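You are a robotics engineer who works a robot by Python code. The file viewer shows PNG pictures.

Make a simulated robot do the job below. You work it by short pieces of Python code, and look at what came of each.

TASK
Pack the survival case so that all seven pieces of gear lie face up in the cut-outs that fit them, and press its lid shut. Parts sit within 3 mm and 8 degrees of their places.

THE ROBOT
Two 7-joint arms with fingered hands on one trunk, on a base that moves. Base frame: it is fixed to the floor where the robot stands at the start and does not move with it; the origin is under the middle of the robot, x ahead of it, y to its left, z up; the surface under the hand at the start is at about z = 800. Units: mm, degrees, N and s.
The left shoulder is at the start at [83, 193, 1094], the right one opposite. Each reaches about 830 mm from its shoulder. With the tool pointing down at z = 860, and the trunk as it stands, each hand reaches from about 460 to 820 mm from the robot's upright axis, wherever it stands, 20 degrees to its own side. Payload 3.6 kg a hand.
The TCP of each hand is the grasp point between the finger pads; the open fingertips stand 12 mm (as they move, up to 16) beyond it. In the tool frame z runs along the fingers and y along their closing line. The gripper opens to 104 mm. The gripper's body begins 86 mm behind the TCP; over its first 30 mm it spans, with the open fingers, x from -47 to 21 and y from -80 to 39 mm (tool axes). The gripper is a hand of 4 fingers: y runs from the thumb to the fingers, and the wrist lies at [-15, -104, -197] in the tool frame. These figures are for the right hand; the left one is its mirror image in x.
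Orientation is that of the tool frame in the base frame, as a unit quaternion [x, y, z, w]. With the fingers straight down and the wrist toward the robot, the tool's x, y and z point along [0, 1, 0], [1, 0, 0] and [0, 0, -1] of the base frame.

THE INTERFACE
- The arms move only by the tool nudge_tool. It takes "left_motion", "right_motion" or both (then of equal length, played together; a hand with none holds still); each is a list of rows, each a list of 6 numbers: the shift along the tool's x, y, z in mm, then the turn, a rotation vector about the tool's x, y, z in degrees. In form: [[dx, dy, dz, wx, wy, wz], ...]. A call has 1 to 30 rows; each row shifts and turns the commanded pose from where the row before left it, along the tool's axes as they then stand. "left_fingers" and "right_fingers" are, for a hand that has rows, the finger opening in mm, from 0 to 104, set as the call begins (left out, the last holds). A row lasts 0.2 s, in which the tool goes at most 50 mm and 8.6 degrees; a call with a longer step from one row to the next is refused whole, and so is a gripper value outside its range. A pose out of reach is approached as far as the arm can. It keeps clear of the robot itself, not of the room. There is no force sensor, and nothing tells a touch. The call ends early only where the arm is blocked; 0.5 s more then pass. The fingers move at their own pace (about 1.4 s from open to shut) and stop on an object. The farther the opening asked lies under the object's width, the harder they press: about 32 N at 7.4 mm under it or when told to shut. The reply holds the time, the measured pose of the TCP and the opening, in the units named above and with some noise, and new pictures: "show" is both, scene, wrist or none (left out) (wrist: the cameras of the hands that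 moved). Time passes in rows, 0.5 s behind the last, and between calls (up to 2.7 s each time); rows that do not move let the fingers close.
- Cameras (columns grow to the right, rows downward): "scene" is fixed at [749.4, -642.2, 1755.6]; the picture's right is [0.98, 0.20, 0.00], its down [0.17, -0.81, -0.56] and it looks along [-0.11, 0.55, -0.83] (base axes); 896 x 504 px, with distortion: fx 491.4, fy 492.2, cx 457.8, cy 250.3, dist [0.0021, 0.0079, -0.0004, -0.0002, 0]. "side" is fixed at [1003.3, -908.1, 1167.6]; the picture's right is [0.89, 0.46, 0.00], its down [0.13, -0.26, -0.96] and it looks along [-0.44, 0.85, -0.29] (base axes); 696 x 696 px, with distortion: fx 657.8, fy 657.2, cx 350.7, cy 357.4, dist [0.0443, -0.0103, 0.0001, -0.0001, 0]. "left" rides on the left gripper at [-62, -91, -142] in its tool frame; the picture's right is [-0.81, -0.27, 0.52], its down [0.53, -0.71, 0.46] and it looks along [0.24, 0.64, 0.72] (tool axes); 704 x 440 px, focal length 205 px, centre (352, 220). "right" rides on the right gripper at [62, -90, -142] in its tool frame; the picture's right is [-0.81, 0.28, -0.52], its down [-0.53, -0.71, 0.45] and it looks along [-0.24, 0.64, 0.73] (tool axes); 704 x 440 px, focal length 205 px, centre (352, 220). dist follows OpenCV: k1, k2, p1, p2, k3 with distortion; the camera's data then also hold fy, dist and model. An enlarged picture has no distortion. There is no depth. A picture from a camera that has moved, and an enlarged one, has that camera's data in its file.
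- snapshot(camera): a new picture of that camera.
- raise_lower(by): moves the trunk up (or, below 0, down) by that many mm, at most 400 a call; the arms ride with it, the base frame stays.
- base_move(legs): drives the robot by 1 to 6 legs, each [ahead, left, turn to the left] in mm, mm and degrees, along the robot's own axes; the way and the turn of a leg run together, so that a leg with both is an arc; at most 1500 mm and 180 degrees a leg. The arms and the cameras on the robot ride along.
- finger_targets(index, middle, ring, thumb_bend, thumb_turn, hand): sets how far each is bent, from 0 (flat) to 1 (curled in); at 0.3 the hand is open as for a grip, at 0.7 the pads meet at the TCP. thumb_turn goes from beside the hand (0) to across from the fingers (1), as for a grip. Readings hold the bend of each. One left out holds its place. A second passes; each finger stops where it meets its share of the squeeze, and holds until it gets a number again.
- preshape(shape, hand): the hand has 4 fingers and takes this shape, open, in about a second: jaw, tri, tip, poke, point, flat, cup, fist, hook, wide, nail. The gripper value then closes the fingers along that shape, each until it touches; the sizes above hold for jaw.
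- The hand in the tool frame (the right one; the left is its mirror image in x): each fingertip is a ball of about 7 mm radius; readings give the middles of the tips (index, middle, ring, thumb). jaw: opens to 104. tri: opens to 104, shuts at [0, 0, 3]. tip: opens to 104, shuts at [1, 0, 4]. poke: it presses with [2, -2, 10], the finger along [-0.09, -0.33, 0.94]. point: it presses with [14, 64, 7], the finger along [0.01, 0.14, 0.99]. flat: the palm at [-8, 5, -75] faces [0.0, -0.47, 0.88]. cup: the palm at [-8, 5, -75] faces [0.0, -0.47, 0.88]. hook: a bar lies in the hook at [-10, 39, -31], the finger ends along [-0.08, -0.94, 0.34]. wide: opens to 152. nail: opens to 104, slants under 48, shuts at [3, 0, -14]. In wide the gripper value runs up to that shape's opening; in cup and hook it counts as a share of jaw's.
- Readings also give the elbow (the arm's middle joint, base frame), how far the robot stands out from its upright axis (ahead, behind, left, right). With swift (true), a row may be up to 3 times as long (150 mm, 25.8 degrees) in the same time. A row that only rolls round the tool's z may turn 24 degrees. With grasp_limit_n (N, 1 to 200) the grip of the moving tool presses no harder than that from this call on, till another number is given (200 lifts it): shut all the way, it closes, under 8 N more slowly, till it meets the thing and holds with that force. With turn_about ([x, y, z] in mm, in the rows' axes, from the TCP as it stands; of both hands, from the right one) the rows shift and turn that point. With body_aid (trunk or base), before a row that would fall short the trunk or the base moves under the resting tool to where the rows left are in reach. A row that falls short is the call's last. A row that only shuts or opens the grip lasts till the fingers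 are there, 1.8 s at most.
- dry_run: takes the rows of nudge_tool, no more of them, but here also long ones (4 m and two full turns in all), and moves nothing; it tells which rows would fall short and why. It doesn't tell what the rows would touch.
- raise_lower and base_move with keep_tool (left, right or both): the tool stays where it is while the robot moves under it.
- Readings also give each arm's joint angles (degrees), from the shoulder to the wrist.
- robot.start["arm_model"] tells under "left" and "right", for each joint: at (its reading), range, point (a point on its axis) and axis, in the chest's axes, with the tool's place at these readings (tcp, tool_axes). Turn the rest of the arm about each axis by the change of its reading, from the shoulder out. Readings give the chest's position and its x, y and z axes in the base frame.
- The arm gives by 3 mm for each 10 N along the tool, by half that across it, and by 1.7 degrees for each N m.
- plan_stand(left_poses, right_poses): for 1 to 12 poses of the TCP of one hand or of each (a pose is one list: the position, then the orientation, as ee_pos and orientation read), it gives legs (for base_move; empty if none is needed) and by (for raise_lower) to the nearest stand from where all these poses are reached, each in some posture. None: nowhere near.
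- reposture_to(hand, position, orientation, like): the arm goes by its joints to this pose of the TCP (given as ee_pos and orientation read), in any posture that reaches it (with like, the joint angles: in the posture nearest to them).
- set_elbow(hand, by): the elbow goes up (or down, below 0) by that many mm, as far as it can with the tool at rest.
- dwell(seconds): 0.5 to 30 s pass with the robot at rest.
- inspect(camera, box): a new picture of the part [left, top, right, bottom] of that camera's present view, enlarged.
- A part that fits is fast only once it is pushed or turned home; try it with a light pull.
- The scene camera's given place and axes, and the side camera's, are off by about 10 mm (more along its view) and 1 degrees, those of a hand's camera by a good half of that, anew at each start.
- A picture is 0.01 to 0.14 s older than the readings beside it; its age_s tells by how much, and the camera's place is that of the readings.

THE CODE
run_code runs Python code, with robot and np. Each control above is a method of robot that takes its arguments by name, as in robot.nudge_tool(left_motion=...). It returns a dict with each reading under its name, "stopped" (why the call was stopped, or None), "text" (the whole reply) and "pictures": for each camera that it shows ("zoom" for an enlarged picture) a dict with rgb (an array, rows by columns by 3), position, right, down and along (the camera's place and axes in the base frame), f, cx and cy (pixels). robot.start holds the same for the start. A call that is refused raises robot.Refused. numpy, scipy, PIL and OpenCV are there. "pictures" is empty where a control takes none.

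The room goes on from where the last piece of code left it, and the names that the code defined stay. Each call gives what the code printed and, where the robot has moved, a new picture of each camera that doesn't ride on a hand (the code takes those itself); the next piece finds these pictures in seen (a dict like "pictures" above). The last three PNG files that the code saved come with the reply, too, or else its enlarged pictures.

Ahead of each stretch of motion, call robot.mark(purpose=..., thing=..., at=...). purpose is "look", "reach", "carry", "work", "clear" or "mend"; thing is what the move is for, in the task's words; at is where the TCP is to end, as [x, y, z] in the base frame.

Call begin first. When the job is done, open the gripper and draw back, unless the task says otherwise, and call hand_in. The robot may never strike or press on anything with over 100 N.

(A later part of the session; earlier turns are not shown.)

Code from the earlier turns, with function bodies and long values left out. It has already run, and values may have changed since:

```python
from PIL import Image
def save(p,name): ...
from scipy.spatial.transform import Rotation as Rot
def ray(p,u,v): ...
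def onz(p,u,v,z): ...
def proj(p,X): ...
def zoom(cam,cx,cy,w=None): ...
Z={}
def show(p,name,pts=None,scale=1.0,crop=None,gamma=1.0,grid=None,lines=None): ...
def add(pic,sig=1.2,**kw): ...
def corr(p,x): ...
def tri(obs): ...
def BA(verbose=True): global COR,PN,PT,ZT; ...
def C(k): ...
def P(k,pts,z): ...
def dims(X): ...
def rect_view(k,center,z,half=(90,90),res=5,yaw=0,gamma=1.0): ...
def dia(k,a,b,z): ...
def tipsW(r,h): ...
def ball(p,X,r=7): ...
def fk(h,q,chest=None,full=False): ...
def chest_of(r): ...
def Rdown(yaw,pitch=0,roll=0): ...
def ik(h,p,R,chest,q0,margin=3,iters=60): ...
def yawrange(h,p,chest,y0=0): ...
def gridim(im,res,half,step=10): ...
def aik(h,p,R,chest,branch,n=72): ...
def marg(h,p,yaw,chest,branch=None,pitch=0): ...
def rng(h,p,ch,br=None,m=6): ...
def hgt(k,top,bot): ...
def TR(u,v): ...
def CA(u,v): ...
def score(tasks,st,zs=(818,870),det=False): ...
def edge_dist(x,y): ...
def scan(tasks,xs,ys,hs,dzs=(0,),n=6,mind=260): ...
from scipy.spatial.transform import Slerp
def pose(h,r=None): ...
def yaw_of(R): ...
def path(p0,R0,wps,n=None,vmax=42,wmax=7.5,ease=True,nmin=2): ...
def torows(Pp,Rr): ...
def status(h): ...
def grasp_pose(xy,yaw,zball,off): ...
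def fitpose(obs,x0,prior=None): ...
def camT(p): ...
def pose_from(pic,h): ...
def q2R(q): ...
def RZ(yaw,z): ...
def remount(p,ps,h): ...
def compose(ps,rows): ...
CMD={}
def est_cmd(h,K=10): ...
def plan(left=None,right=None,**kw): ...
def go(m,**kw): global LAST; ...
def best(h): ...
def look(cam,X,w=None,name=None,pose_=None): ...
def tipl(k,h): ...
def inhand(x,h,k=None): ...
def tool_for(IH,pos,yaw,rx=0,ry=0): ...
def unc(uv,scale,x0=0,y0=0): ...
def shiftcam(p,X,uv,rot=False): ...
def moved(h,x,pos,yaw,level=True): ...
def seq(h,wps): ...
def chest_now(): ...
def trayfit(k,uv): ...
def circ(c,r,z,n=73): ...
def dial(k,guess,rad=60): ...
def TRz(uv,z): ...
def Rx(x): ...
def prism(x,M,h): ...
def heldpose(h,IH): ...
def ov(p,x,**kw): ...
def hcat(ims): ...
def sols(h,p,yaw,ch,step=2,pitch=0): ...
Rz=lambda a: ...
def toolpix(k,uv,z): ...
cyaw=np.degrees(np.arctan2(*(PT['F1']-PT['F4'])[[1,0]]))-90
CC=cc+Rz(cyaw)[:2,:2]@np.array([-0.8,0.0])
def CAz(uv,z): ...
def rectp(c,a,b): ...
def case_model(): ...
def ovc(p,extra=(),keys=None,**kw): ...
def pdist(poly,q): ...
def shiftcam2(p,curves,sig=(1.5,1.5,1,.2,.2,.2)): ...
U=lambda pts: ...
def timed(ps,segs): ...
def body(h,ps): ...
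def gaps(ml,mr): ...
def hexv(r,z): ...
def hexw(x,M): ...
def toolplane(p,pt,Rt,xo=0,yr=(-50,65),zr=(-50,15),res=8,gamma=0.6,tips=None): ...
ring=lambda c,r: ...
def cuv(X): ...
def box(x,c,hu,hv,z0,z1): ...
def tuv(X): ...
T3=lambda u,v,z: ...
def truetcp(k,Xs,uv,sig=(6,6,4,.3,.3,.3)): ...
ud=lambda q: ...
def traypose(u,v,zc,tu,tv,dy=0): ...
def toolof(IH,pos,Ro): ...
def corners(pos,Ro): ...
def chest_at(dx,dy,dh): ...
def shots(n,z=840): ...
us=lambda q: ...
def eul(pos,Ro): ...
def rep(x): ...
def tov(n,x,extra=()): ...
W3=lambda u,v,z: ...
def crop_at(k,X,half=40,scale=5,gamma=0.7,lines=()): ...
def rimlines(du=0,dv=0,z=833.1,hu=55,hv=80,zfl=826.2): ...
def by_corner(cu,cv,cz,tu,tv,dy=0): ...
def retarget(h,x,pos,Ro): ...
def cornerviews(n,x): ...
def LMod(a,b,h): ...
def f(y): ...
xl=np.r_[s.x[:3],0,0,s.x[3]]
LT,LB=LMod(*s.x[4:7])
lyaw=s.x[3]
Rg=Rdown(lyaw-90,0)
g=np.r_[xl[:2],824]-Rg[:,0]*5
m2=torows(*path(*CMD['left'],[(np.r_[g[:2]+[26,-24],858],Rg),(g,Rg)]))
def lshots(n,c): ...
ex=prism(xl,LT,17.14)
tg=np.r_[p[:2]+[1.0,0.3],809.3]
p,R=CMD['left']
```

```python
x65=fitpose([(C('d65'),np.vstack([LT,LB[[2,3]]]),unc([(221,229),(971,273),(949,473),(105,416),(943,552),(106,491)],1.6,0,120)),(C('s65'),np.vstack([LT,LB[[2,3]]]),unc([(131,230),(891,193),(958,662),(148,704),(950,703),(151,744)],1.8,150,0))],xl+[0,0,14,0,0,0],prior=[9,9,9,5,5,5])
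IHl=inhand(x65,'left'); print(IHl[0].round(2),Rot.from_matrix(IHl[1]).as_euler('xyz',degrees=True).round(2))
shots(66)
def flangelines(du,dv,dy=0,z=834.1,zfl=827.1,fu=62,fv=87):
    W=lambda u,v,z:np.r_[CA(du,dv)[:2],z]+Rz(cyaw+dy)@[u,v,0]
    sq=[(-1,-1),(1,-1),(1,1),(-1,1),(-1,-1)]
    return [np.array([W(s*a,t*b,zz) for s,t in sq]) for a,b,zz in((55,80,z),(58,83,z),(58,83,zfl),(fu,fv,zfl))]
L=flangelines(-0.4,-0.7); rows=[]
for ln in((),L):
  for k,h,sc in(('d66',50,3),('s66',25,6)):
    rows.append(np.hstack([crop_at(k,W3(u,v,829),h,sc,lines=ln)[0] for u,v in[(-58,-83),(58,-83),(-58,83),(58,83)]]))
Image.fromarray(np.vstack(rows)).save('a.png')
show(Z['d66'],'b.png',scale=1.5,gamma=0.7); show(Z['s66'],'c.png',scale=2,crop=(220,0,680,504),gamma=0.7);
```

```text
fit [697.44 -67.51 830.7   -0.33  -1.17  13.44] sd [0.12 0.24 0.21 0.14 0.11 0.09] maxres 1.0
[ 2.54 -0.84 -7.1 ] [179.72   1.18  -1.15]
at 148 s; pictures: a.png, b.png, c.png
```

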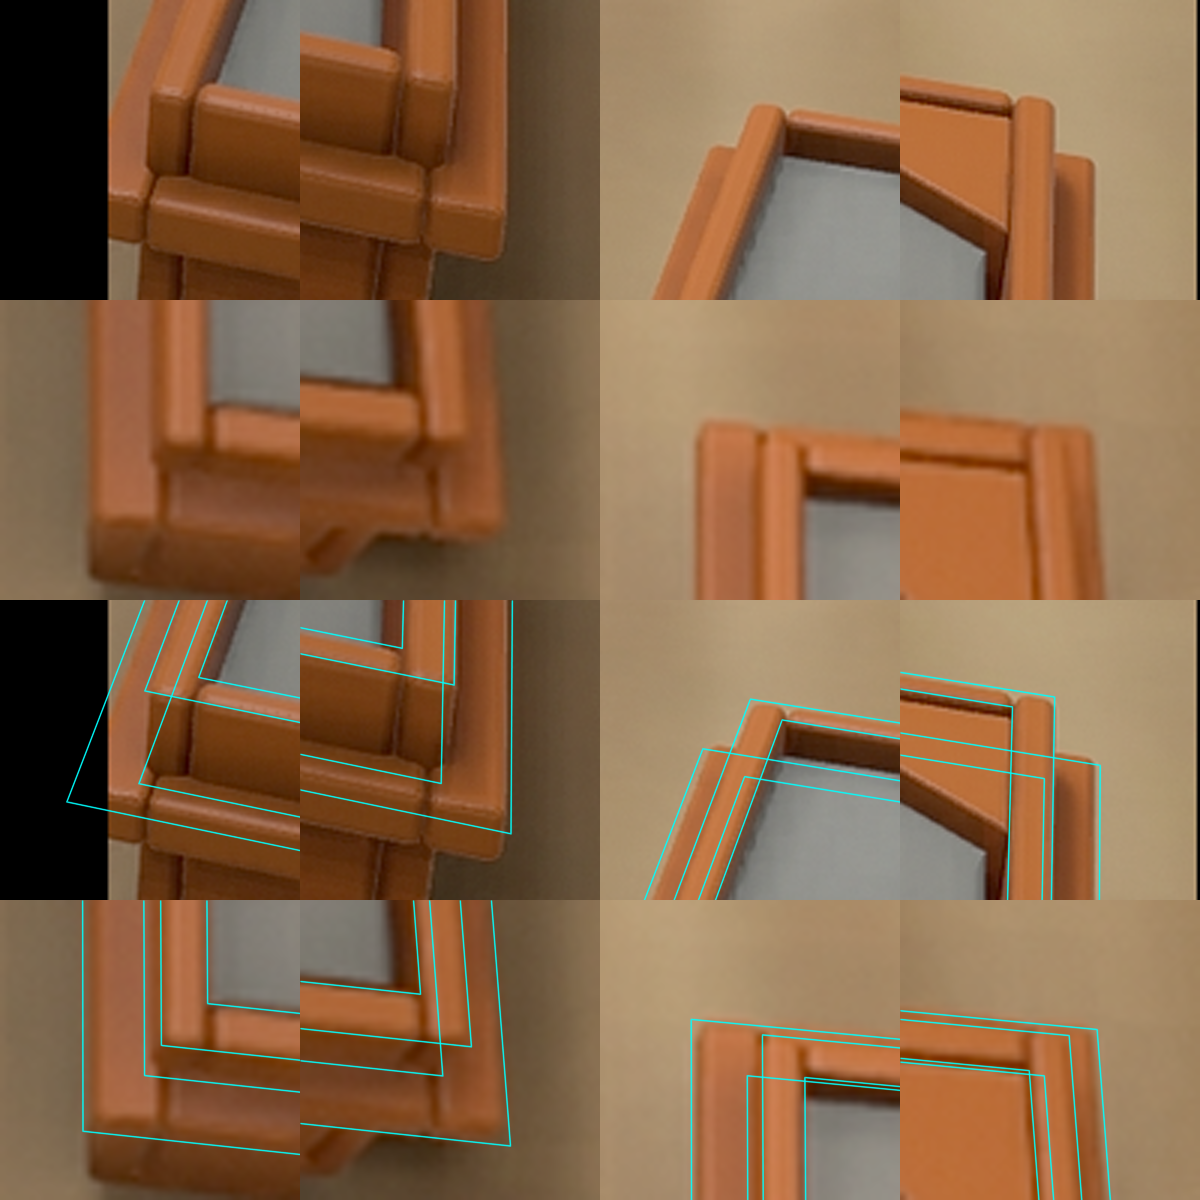

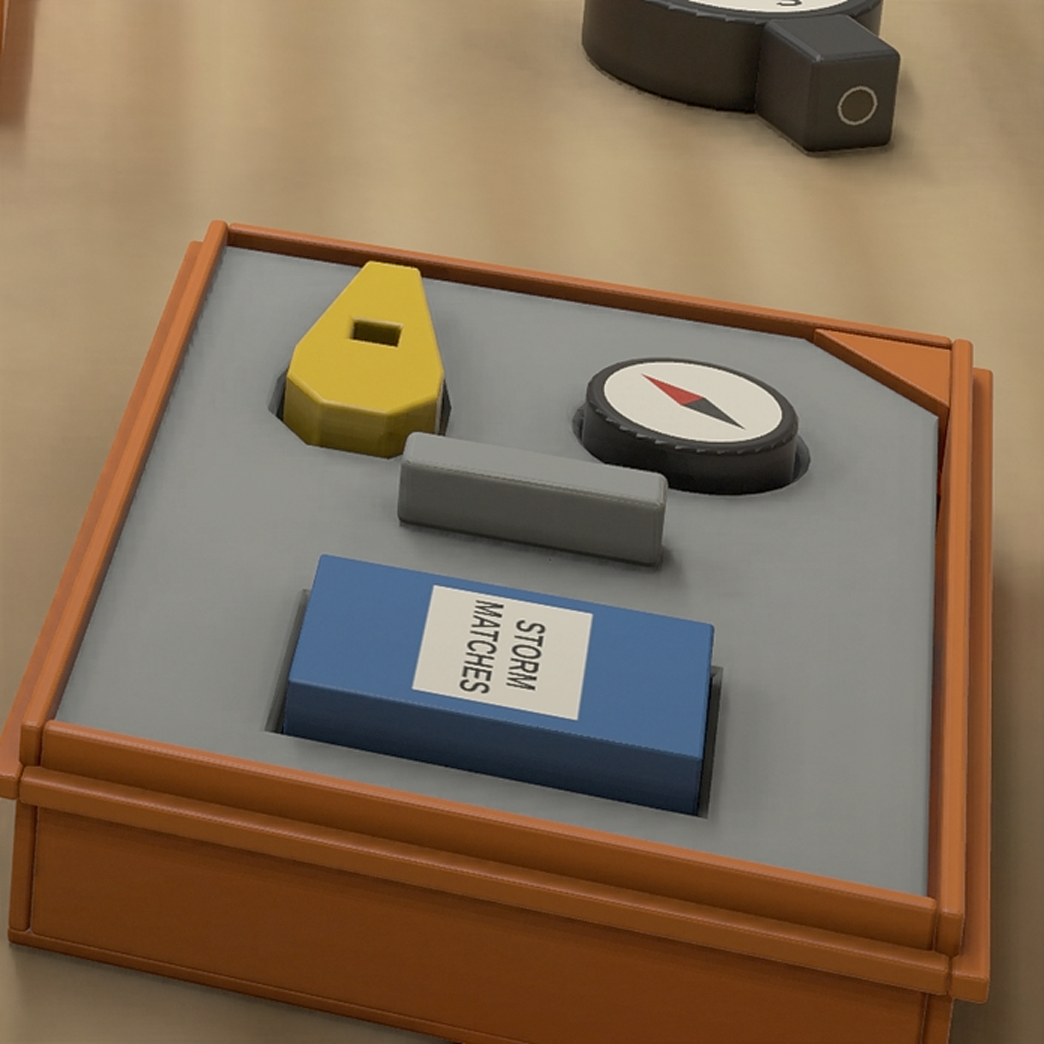

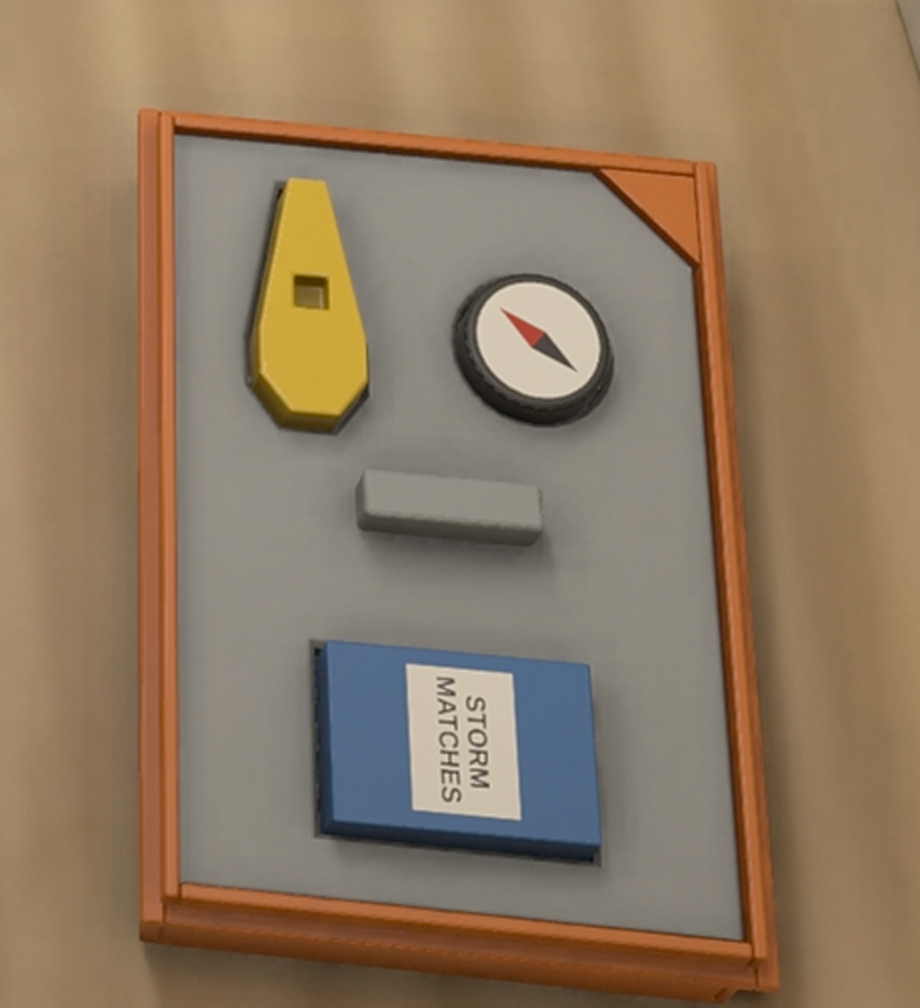

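```python
for a,b in zip([(434,586),(592,613),(578,719),(413,688),(692,401),(370,262),(419,267)],[(406,664),(513,673),(521,820),(412,809),(538,340),(289,179),(324,180)]):
    print(cuv(tri([(C('d66'),*U(a)),(C('s66'),*us(b))])).round(1),end=' ')
print()
LTc=np.array([[-61.35,86.35,0],[61.35,86.35,0],[61.35,-86.35,0],[-61.35,-86.35,0]]); LBc=LTc-[0,0,17.14]
IHc=(IHl[0],IHl[1]@Rz(-90))
DU,DV=-0.4,-0.7
def lid_by(ou,ov,cz,tu,tv,dy=0):
    """low corner (-u,-v) of the skirt's foot: offset from its home place, height"""
    Ro=Rz(cyaw+dy)@Rot.from_euler('xy',[tu,tv],degrees=True).as_matrix()
    return W3(DU-61.35+ou,DV-86.35+ov,cz)-Ro@LBc[3],Ro
def lrep(x):
    c=cuv(LBc@Rx(x).T+x[:3]); print('tilt',x[3:5].round(2),'dyaw',round(x[5]-cyaw,2),'top z',x[2].round(2)); print(np.c_[c[:,:2]-LBc[:,:2]-[DU,DV],c[:,2]].round(2))
h=lid_by(-1.5,-1.5,839,1.5,-2.0); lrep(eul(*h))
T=toolof(IHc,h[0]+[1.5,0,0],h[1]); print(T[0],yaw_of(T[1]))
A=CMD['left']; Sl=Slerp([0,1],Rot.from_matrix([A[1],T[1]]))
wp=[(A[0]+[1,-1,14],A[1])]+[(np.r_[A[0][:2]*(1-f)+T[0][:2]*f,z],Sl(fr).as_matrix()) for f,fr,z in[(0.12,0.1,860),(0.5,0.52,872),(0.88,0.92,872),(0.99,1,864)]]+[T]
m=torows(*path(*A,wp,vmax=30,wmax=7))
print(np.linalg.norm(np.array(m)[:,:3],axis=1).round(0),np.linalg.norm(np.array(m)[:,3:],axis=1).round(1)); d=robot.dry_run(left_motion=m); print(d['text'].split('\n')[0])
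print(gaps(m,[[0.]*6]*len(m)))
for i in range(1,len(m)+1):
    p,R=compose(A,m[:i]); c=(LBc@IHc[1].T+IHc[0])@R.T+p; print(i,c[:,2].min().round(0),c[:,0].max().round(0),end=' | ')
```

```text
[[-10.8 -34.3 838.4]] [[ 10.  -34.  838.7]] [[ 10.3 -63.1 838.9]] [[-10.6 -63.1 838.7]] [[ 18.8  37.3 837.7]] [[-31.6  68.4 837.2]] [[-24.2  68.8 837.5]] 
tilt [ 1.5 -2. ] dyaw 0.0 top z 860.52
[[ -1.66  -1.56 843.52]
 [ -1.73  -1.56 847.8 ]
 [ -1.57  -1.5  843.28]
 [ -1.5   -1.5  839.  ]]
[ 921.0439694  -279.88598803  853.43630781] 3.8015059603739747
[12. 24. 28. 24. 24. 24. 24. 25. 25. 25. 25. 25. 29. 16.  8.] [0.  4.5 5.7 7.  7.  7.  7.  7.  7.  7.  7.  7.  5.4 3.  0. ]
every row is in reach
[424, 421, 405, 383, 366, 350, 336, 323, 312, 294, 270, 248, 216, 188, 173, 170]
1 823.0 797.0 | 2 840.0 811.0 | 3 849.0 833.0 | 4 853.0 852.0 | 5 855.0 869.0 | 6 857.0 886.0 | 7 858.0 900.0 | 8 858.0 914.0 | 9 858.0 926.0 | 10 858.0 937.0 | 11 858.0 946.0 | 12 858.0 955.0 | 13 855.0 974.0 | 14 847.0 988.0 | 15 839.0 989.0 |
at 148 s; pictures: scene, side
```

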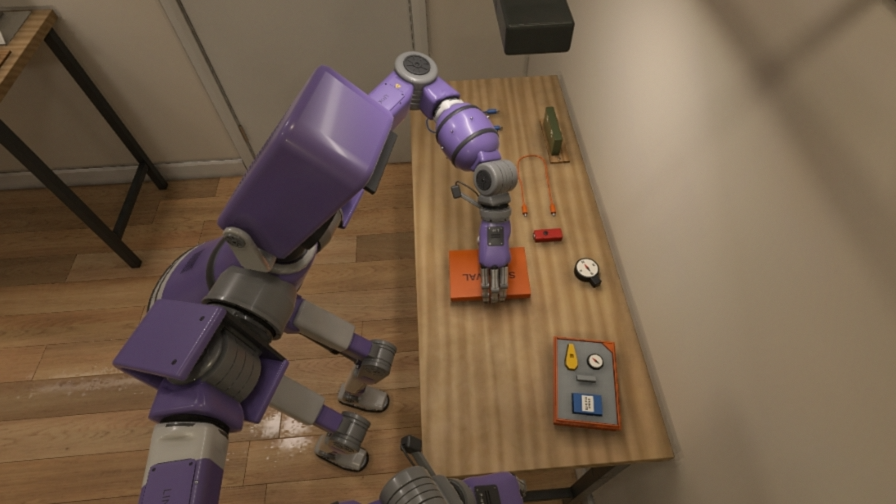

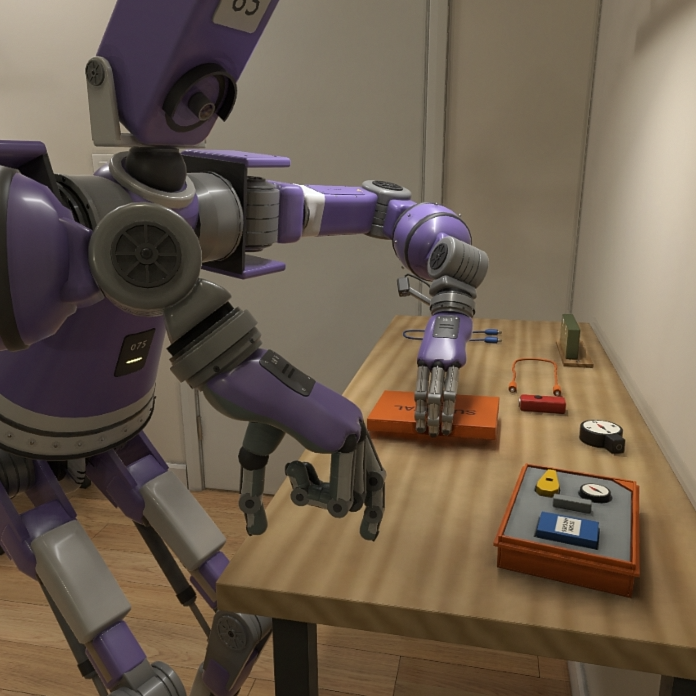

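```python
m=torows(*path(*A,wp,vmax=27,wmax=6))
robot.mark(purpose='carry',thing='lid',at=[921,-279,838])
go({'left_motion':m})
def shots2(n):
    look('side',np.r_[CC[:2]+[-4,0],834],w=172,name=f'd{n}'); look('scene',np.r_[CC[:2],840],w=205,name=f's{n}'); look('right',np.r_[CC[:2],832],w=190,name=f'r{n}_a'); look('left',np.r_[CC[:2],850],w=600,name=f'l{n}_a')
shots2(67)
show(Z['d67'],'a.png',scale=1.5,gamma=0.7); show(Z['s67'],'b.png',scale=2,crop=(220,0,680,504),gamma=0.7); show(Z['r67_a'],'c.png',scale=1.5,gamma=0.7);
```

```text
t 151.4 stopped None rows [17]
left pos [ 921.2 -279.7  855.2] err [0.2 0.2 1.8] rot err [ 0.16  0.   -0.16] yaw 3.6 open 118.5 
  tips [[-6.2, 65.5, -2.1], [11.7, 64.0, 2.2], [28.4, 64.6, -1.8], [-1.1, -70.4, -2.3]] q [122.6, 22.5, -97.2, 90.1, 50.6, -76.0, 83.4] elbow [698.1, -9.5, 1090.1]
at 151 s; pictures: scene, side, a.png, b.png, c.png
```

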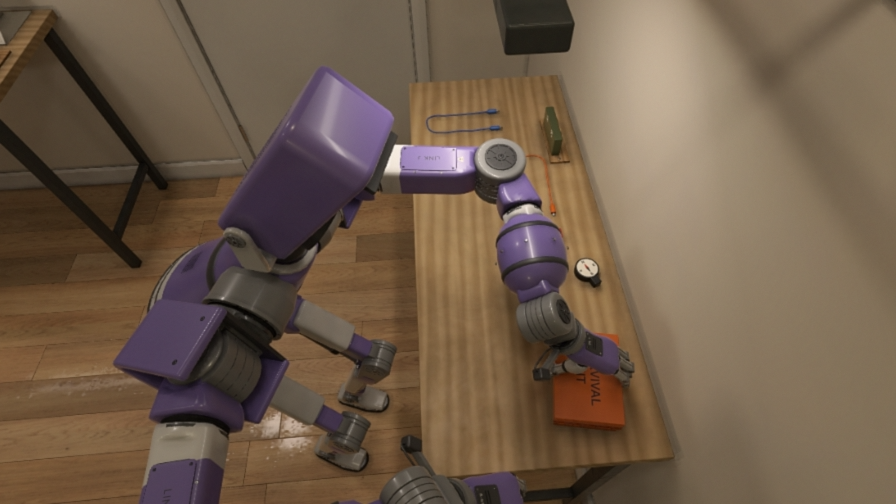

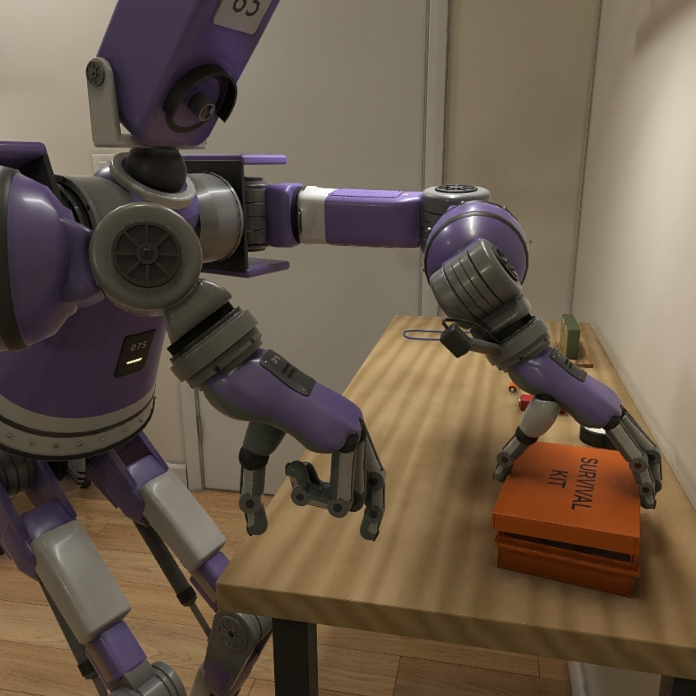

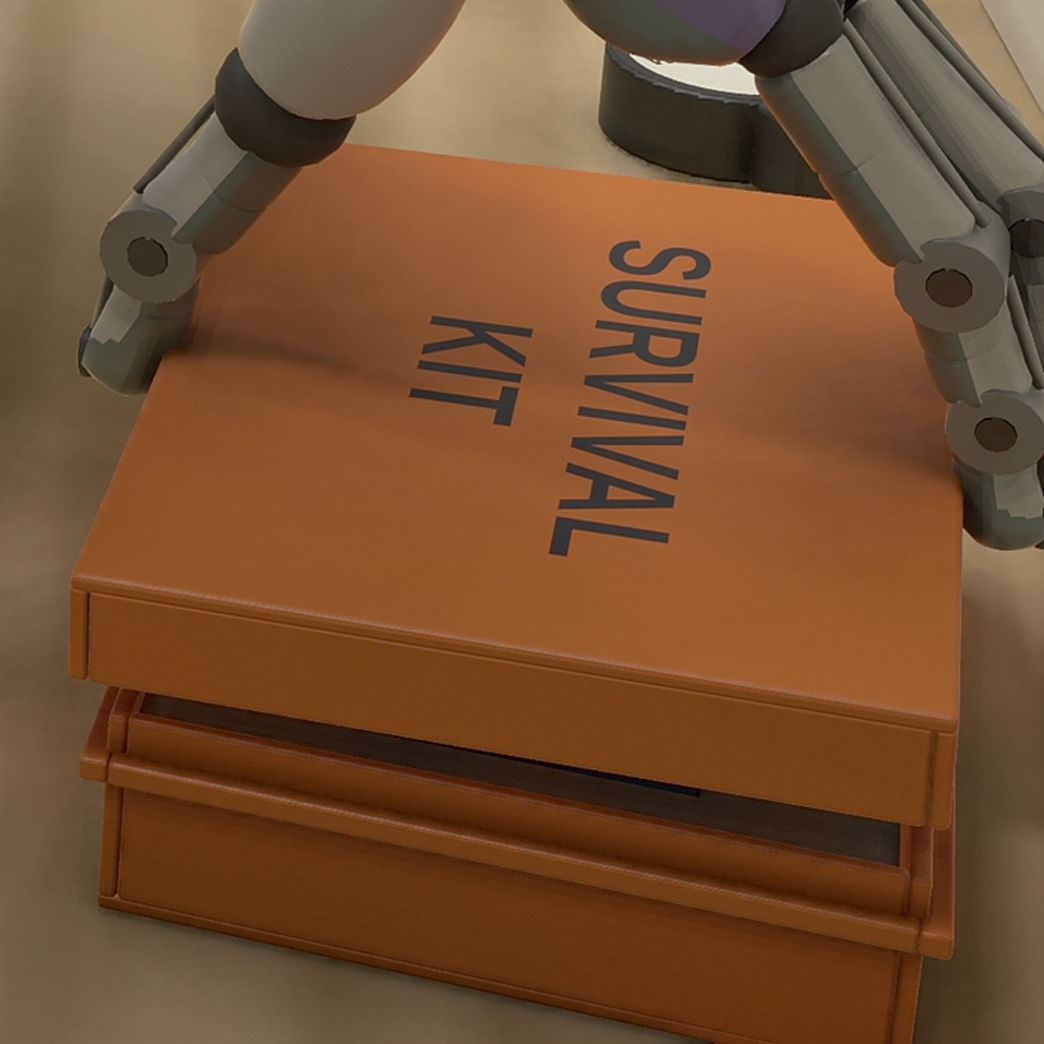

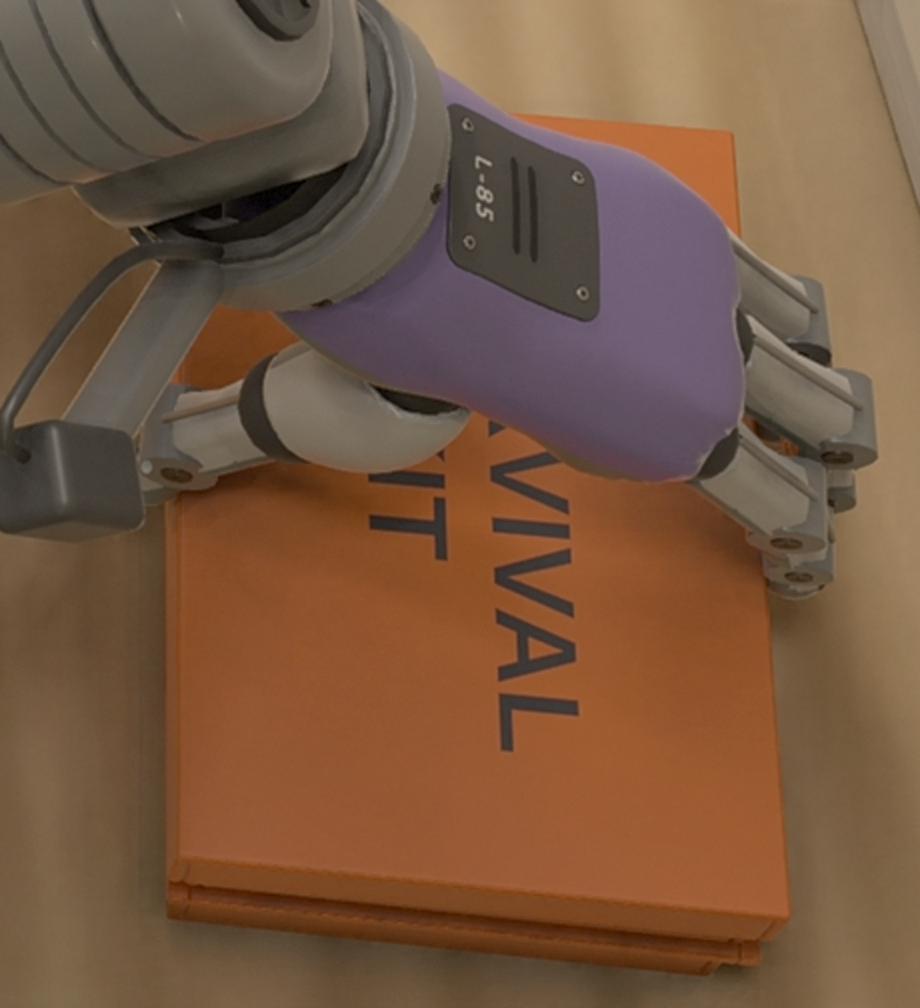

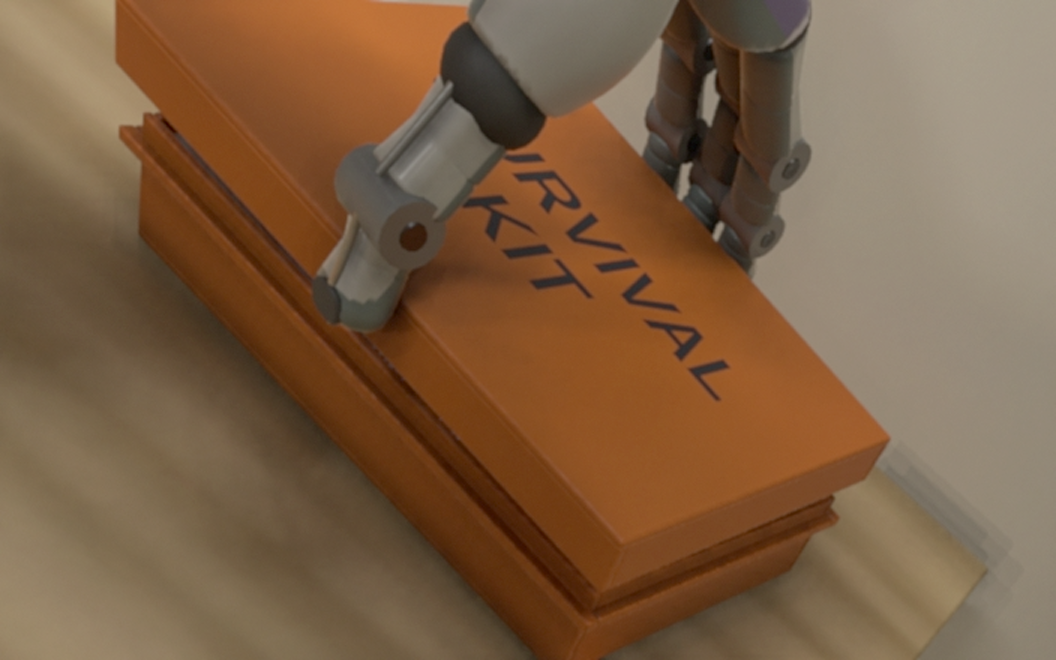

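```python
Rl0=Rz(lyaw)@Rz(-90)
FE=(P('s61L',unc([(353,396),(289,397),(338,472),(687,271),(692,345),(497,349)],2,150,60),xl[2])-xl[:3])@Rl0; print(FE.round(2))
def lidfit(n,dl,sl,rl=None,x0=None):
    ob=[(C(f'd{n}'),np.array([a for a,b in dl]),U([b for a,b in dl])),(C(f's{n}'),np.array([a for a,b in sl]),us([b for a,b in sl]))]
    x=fitpose(ob,x0,prior=[9,9,9,5,5,5]); lrep(x); return x
x67=lidfit(67,[(LTc[3],(71,576)),(LTc[2],(959,720)),(LBc[3],(70,678)),(LBc[2],(950,829)),(FE[0],(554,517)),(FE[1],(549,555)),(FE[2],(669,543)),(FE[3],(432,316)),(FE[4],(533,328)),(FE[5],(510,427))],
 [(LTc[1],(733,130)),(LTc[2],(790,917)),(LTc[3],(179,856)),(FE[0],(499,692)),(FE[1],(501,751)),(FE[2],(579,716)),(FE[5],(448,560))],x0=eul(*h))
def lov(n,x,fl=True):
    ex=prism(x,LTc,17.14)+(flangelines(DU,DV,zfl=827.8,fu=61.35,fv=86.35)[1::2] if fl else [])
    for k,fn,kw in((f'd{n}','a.png',dict(scale=1.5)),(f's{n}','b.png',dict(scale=2,crop=(220,0,680,504))),(f'r{n}_a','c.png',dict(scale=1.5))):
        show(C(k),fn,gamma=0.7,lines=[proj(C(k),L) for L in ex],**kw)
lov(67,x67)
```

```text
[[  4.18 -46.17   0.  ]
 [  4.1  -58.04   0.  ]
 [ 20.45 -49.47   0.  ]
 [-21.67  17.53   0.  ]
 [ -5.31  17.4    0.  ]
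 [ -5.37 -18.99   0.  ]]
fit [ 918.17 -275.75  862.11    1.11   -1.99    4.67] sd [0.09 0.18 0.17 0.12 0.12 0.09] maxres 1.44
tilt [ 1.11 -1.99] dyaw -0.27 top z 862.11
[[ -1.24   0.35 844.52]
 [ -1.31  -0.24 848.78]
 [ -2.02  -0.2  845.44]
 [ -1.94   0.38 841.18]]
at 151 s; pictures: a.png, b.png, c.png
```

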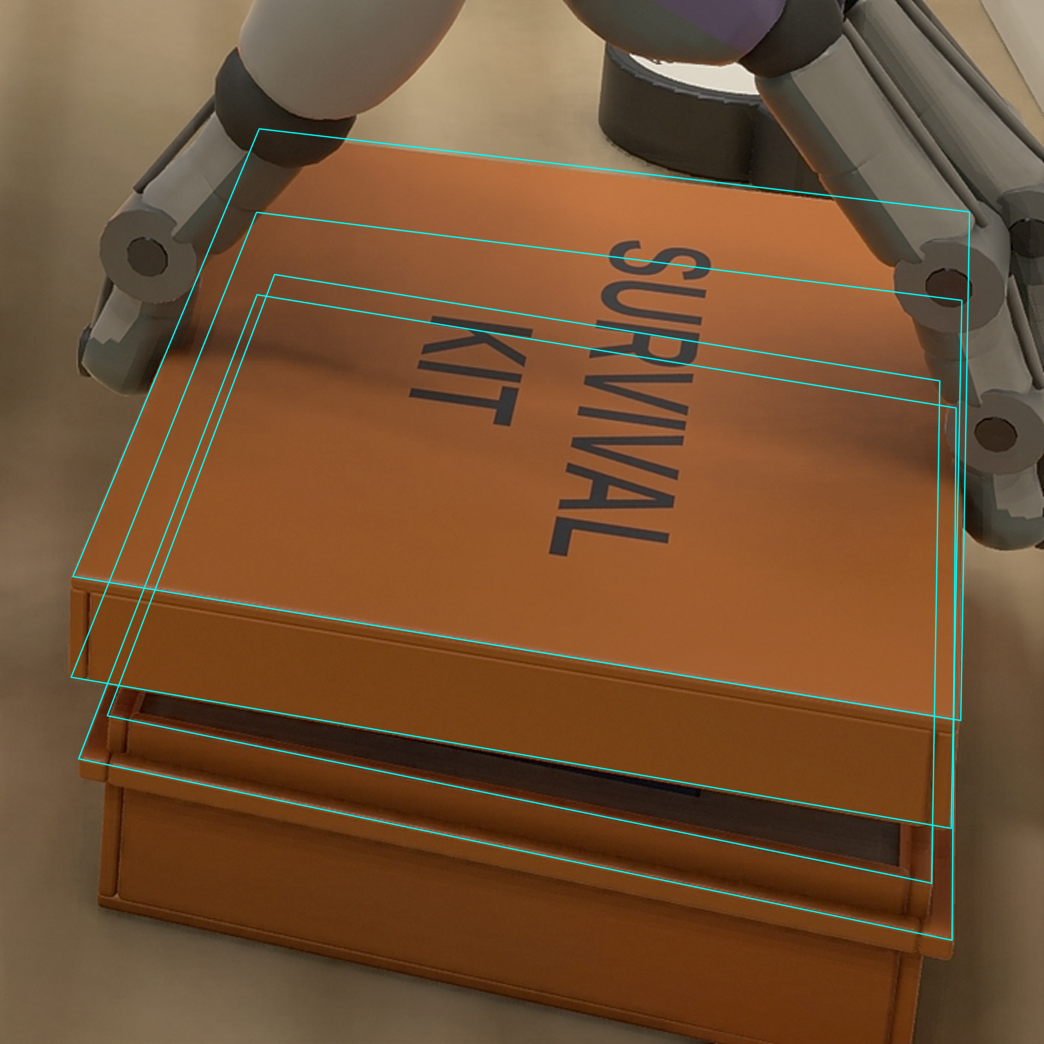

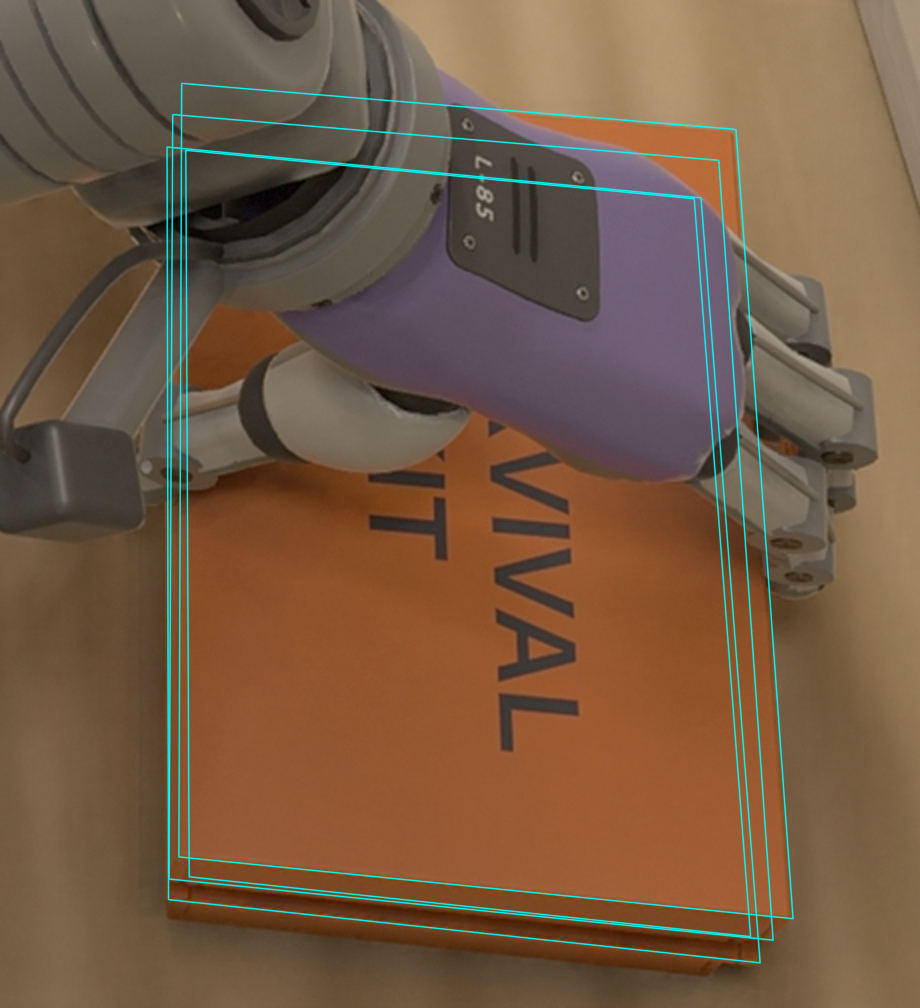

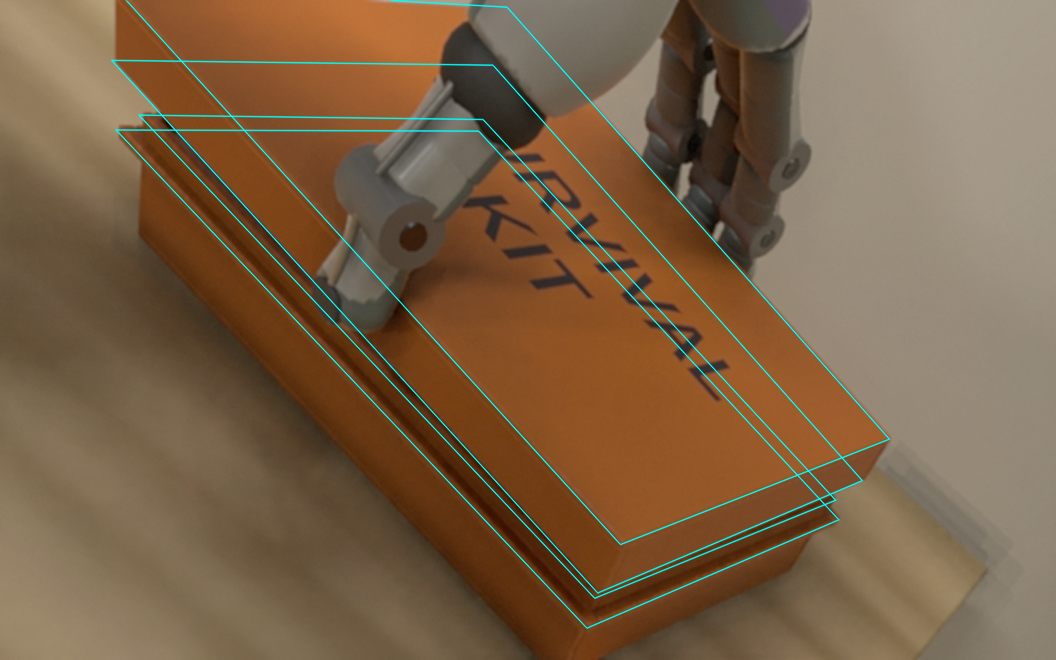

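```python
w1=lid_by(-1.5,-1.6,837,1.5,-2.0); w2=lid_by(-1.5,-1.6,832.0,1.5,-2.0)
T1_=retarget('left',x67,*w1); T2_=retarget('left',x67,*w2); print(T1_[0]-CMD['left'][0],T2_[0]-CMD['left'][0])
go(seq('left',[T1_,T2_]))
shots2(68)
show(Z['d68'],'a.png',scale=1.5,gamma=0.7); show(Z['s68'],'b.png',scale=2,crop=(220,0,680,504),gamma=0.7); show(Z['r68_a'],'c.png',scale=1.5,gamma=0.7);
```

```text
[ 0.18229132 -1.74069842 -3.61275462] [ 0.18229132 -1.74069842 -8.61275462]
t 152.1 stopped None rows [2]
left pos [ 920.7 -282.1  845.7] err [-0.5 -0.5  0.9] rot err [-0.16  0.07  0.05] yaw 4.1 open 118.5 
  tips [[-6.2, 65.5, -2.1], [11.7, 64.0, 2.2], [28.4, 64.6, -1.8], [-1.1, -70.4, -2.3]] q [121.6, 21.8, -97.5, 89.6, 49.6, -76.0, 84.5] elbow [695.7, -14.9, 1081.2]
at 152 s; pictures: scene, side, a.png, b.png, c.png
```

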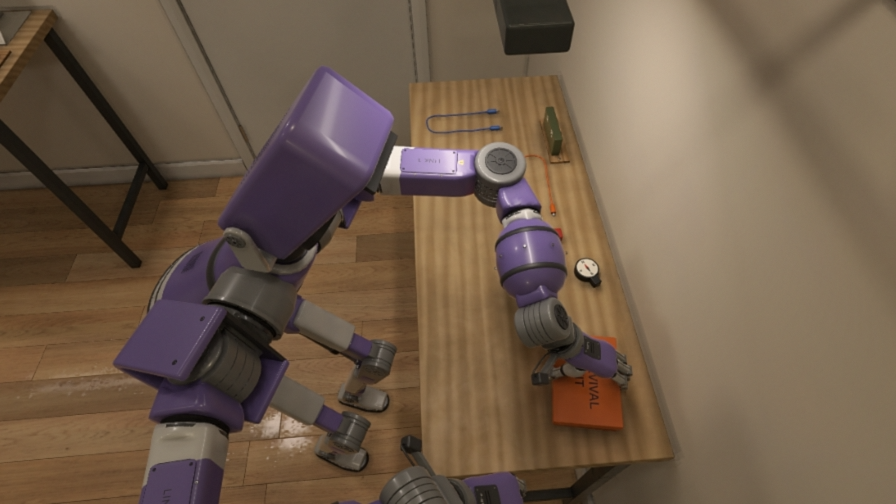

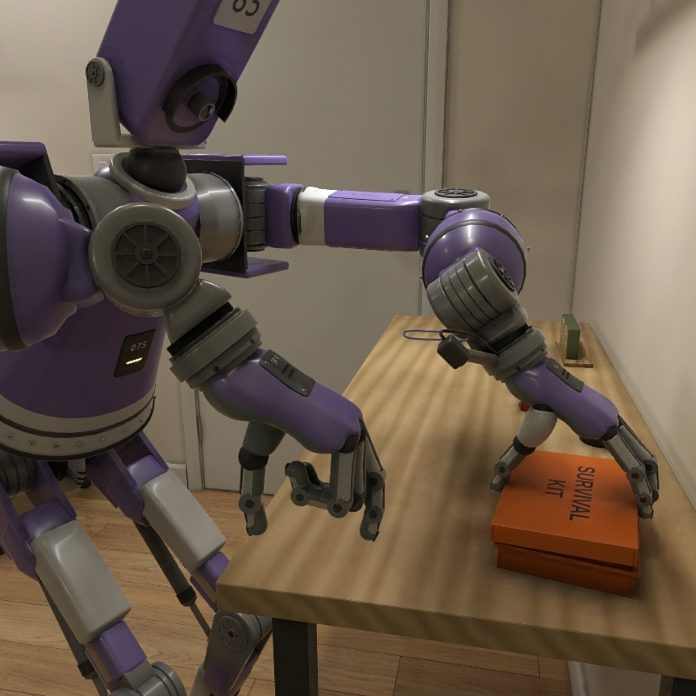

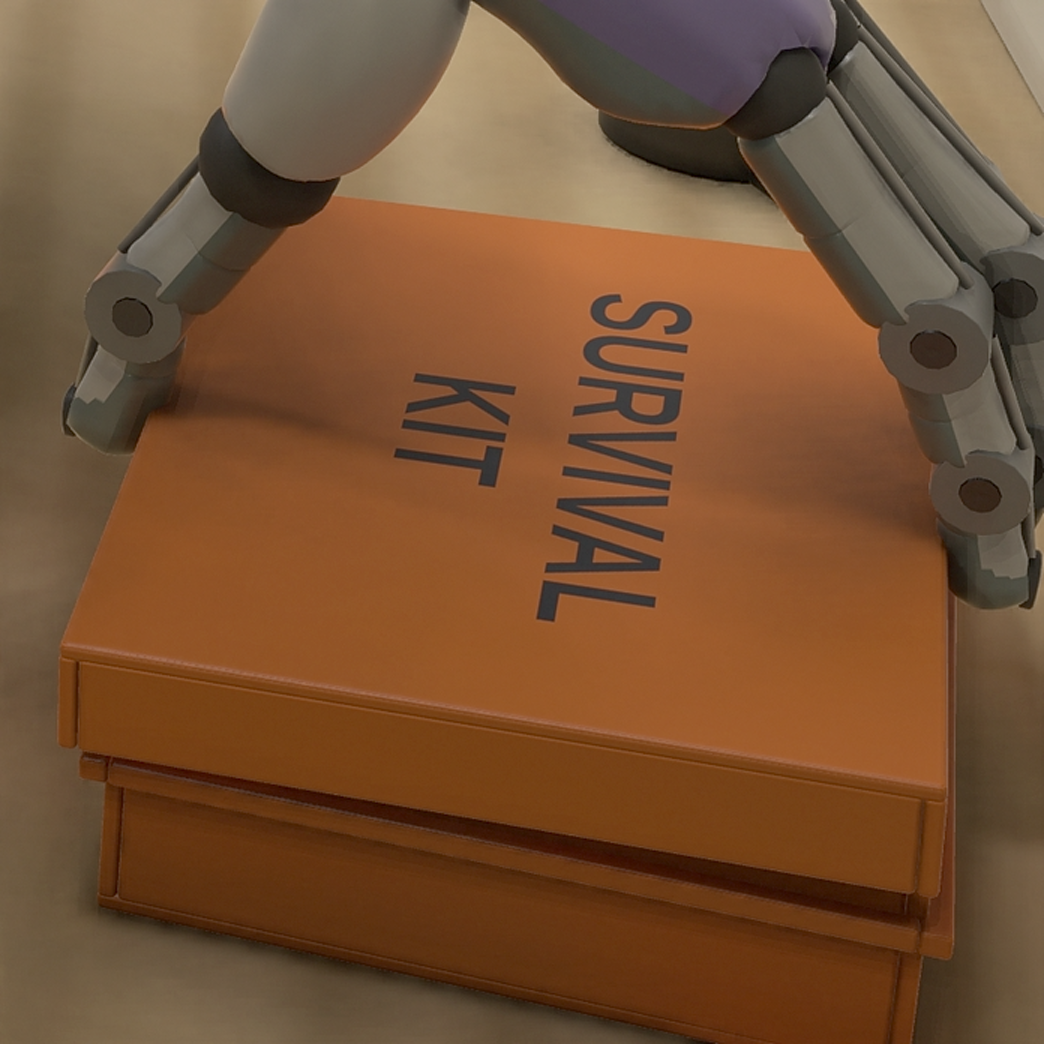

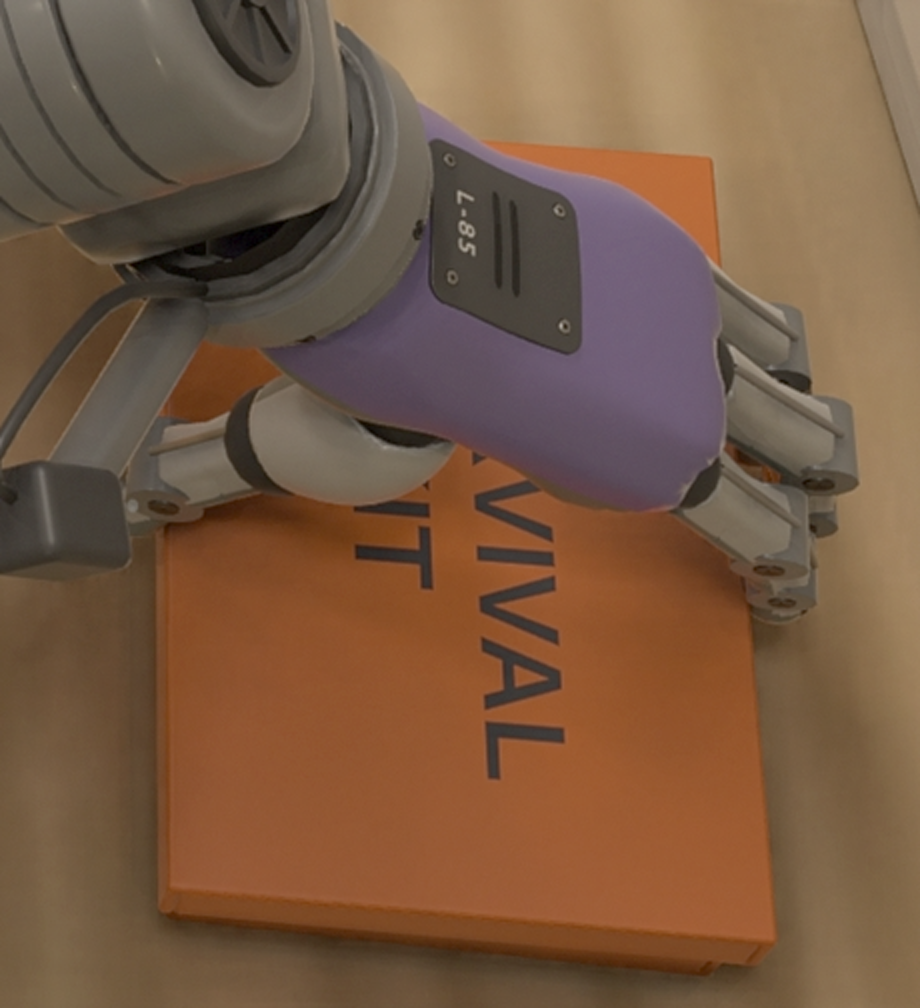

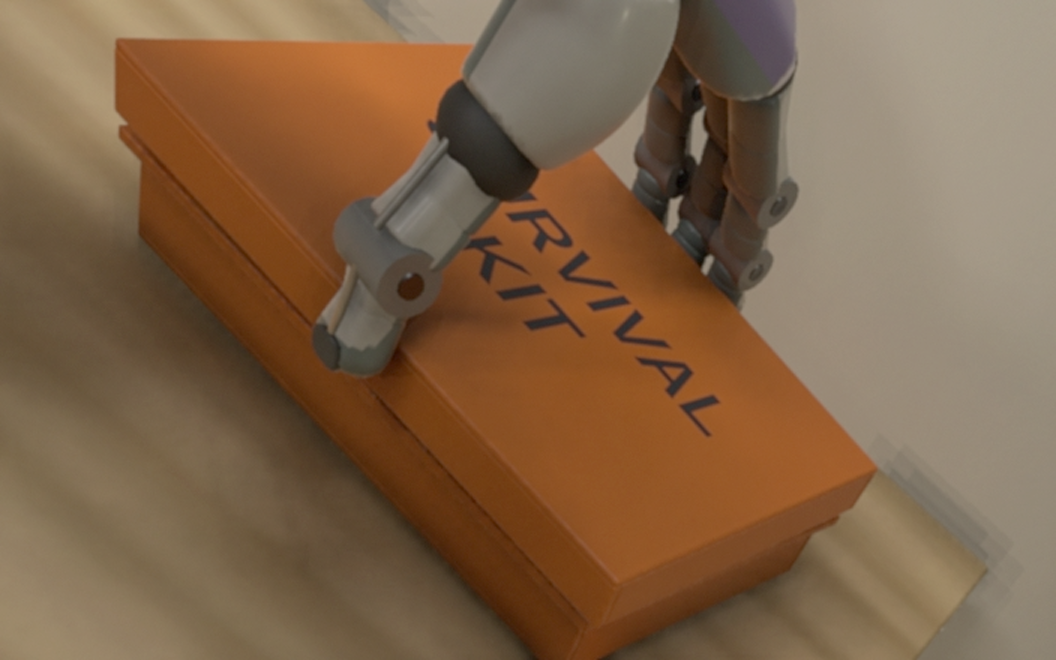

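```python
x68=lidfit(68,[(LTc[3],(60,644)),(LTc[2],(947,789)),(LBc[3],(59,746)),(LBc[2],(938,898)),(FE[0],(544,580)),(FE[1],(538,620)),(FE[2],(655,608)),(FE[3],(415,374)),(FE[4],(516,386)),(FE[5],(494,488))],
 [(LTc[1],(712,157)),(LTc[2],(776,942)),(LTc[3],(168,886)),(FE[0],(485,721)),(FE[1],(488,779)),(FE[2],(565,743)),(FE[5],(434,589))],x0=eul(*w2))
```

```text
fit [ 917.05 -278.89  852.54    1.14   -1.95    5.31] sd [0.09 0.19 0.17 0.12 0.12 0.09] maxres 2.18
tilt [ 1.14 -1.95] dyaw 0.37 top z 852.54
[[ -3.61  -3.36 835.04]
 [ -3.68  -2.57 839.21]
 [ -2.45  -2.53 835.79]
 [ -2.38  -3.32 831.62]]
at 152 s; pictures: none, as the robot has not moved
```

```python
w1=lid_by(0.5,0.5,831.8,1.15,-1.95,0.08); w2=lid_by(0.5,0.5,830.0,0.55,-0.9,0.08); lrep(eul(*w2))
T1_=retarget('left',x68,*w1); T2_=retarget('left',x68,*w2); print(T1_[0]-CMD['left'][0],T2_[0]-CMD['left'][0])
go(seq('left',[(*T1_,2),(*T2_,2)]))
shots2(69)
show(Z['d69'],'a.png',scale=1.5,gamma=0.7); show(Z['s69'],'b.png',scale=2,crop=(220,0,680,504),gamma=0.7); show(Z['r69_a'],'c.png',scale=1.5,gamma=0.7);
```

```text
tilt [ 0.55 -0.9 ] dyaw 0.08 top z 848.93
[[  0.23   0.49 831.66]
 [  0.22   0.66 833.58]
 [  0.48   0.67 831.93]
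 [  0.5    0.5  830.  ]]
[2.98266875 3.76352023 0.2038882 ] [ 3.21722038  3.89544262 -3.64988147]
t 153.2 stopped None rows [4]
left pos [ 924.7 -277.5  841.2] err [0.3 0.2 0. ] rot err [ 0.41 -0.03 -0.22] yaw 3.6 open 119.5 
  tips [[-6.2, 65.5, -2.1], [11.7, 64.0, 2.2], [26.9, 64.2, -2.2], [-2.6, -68.7, -2.8]] q [121.0, 22.3, -97.2, 88.2, 50.4, -74.5, 82.3] elbow [694.9, -14.0, 1075.8]
at 153 s; pictures: scene, side, a.png, b.png, c.png
```

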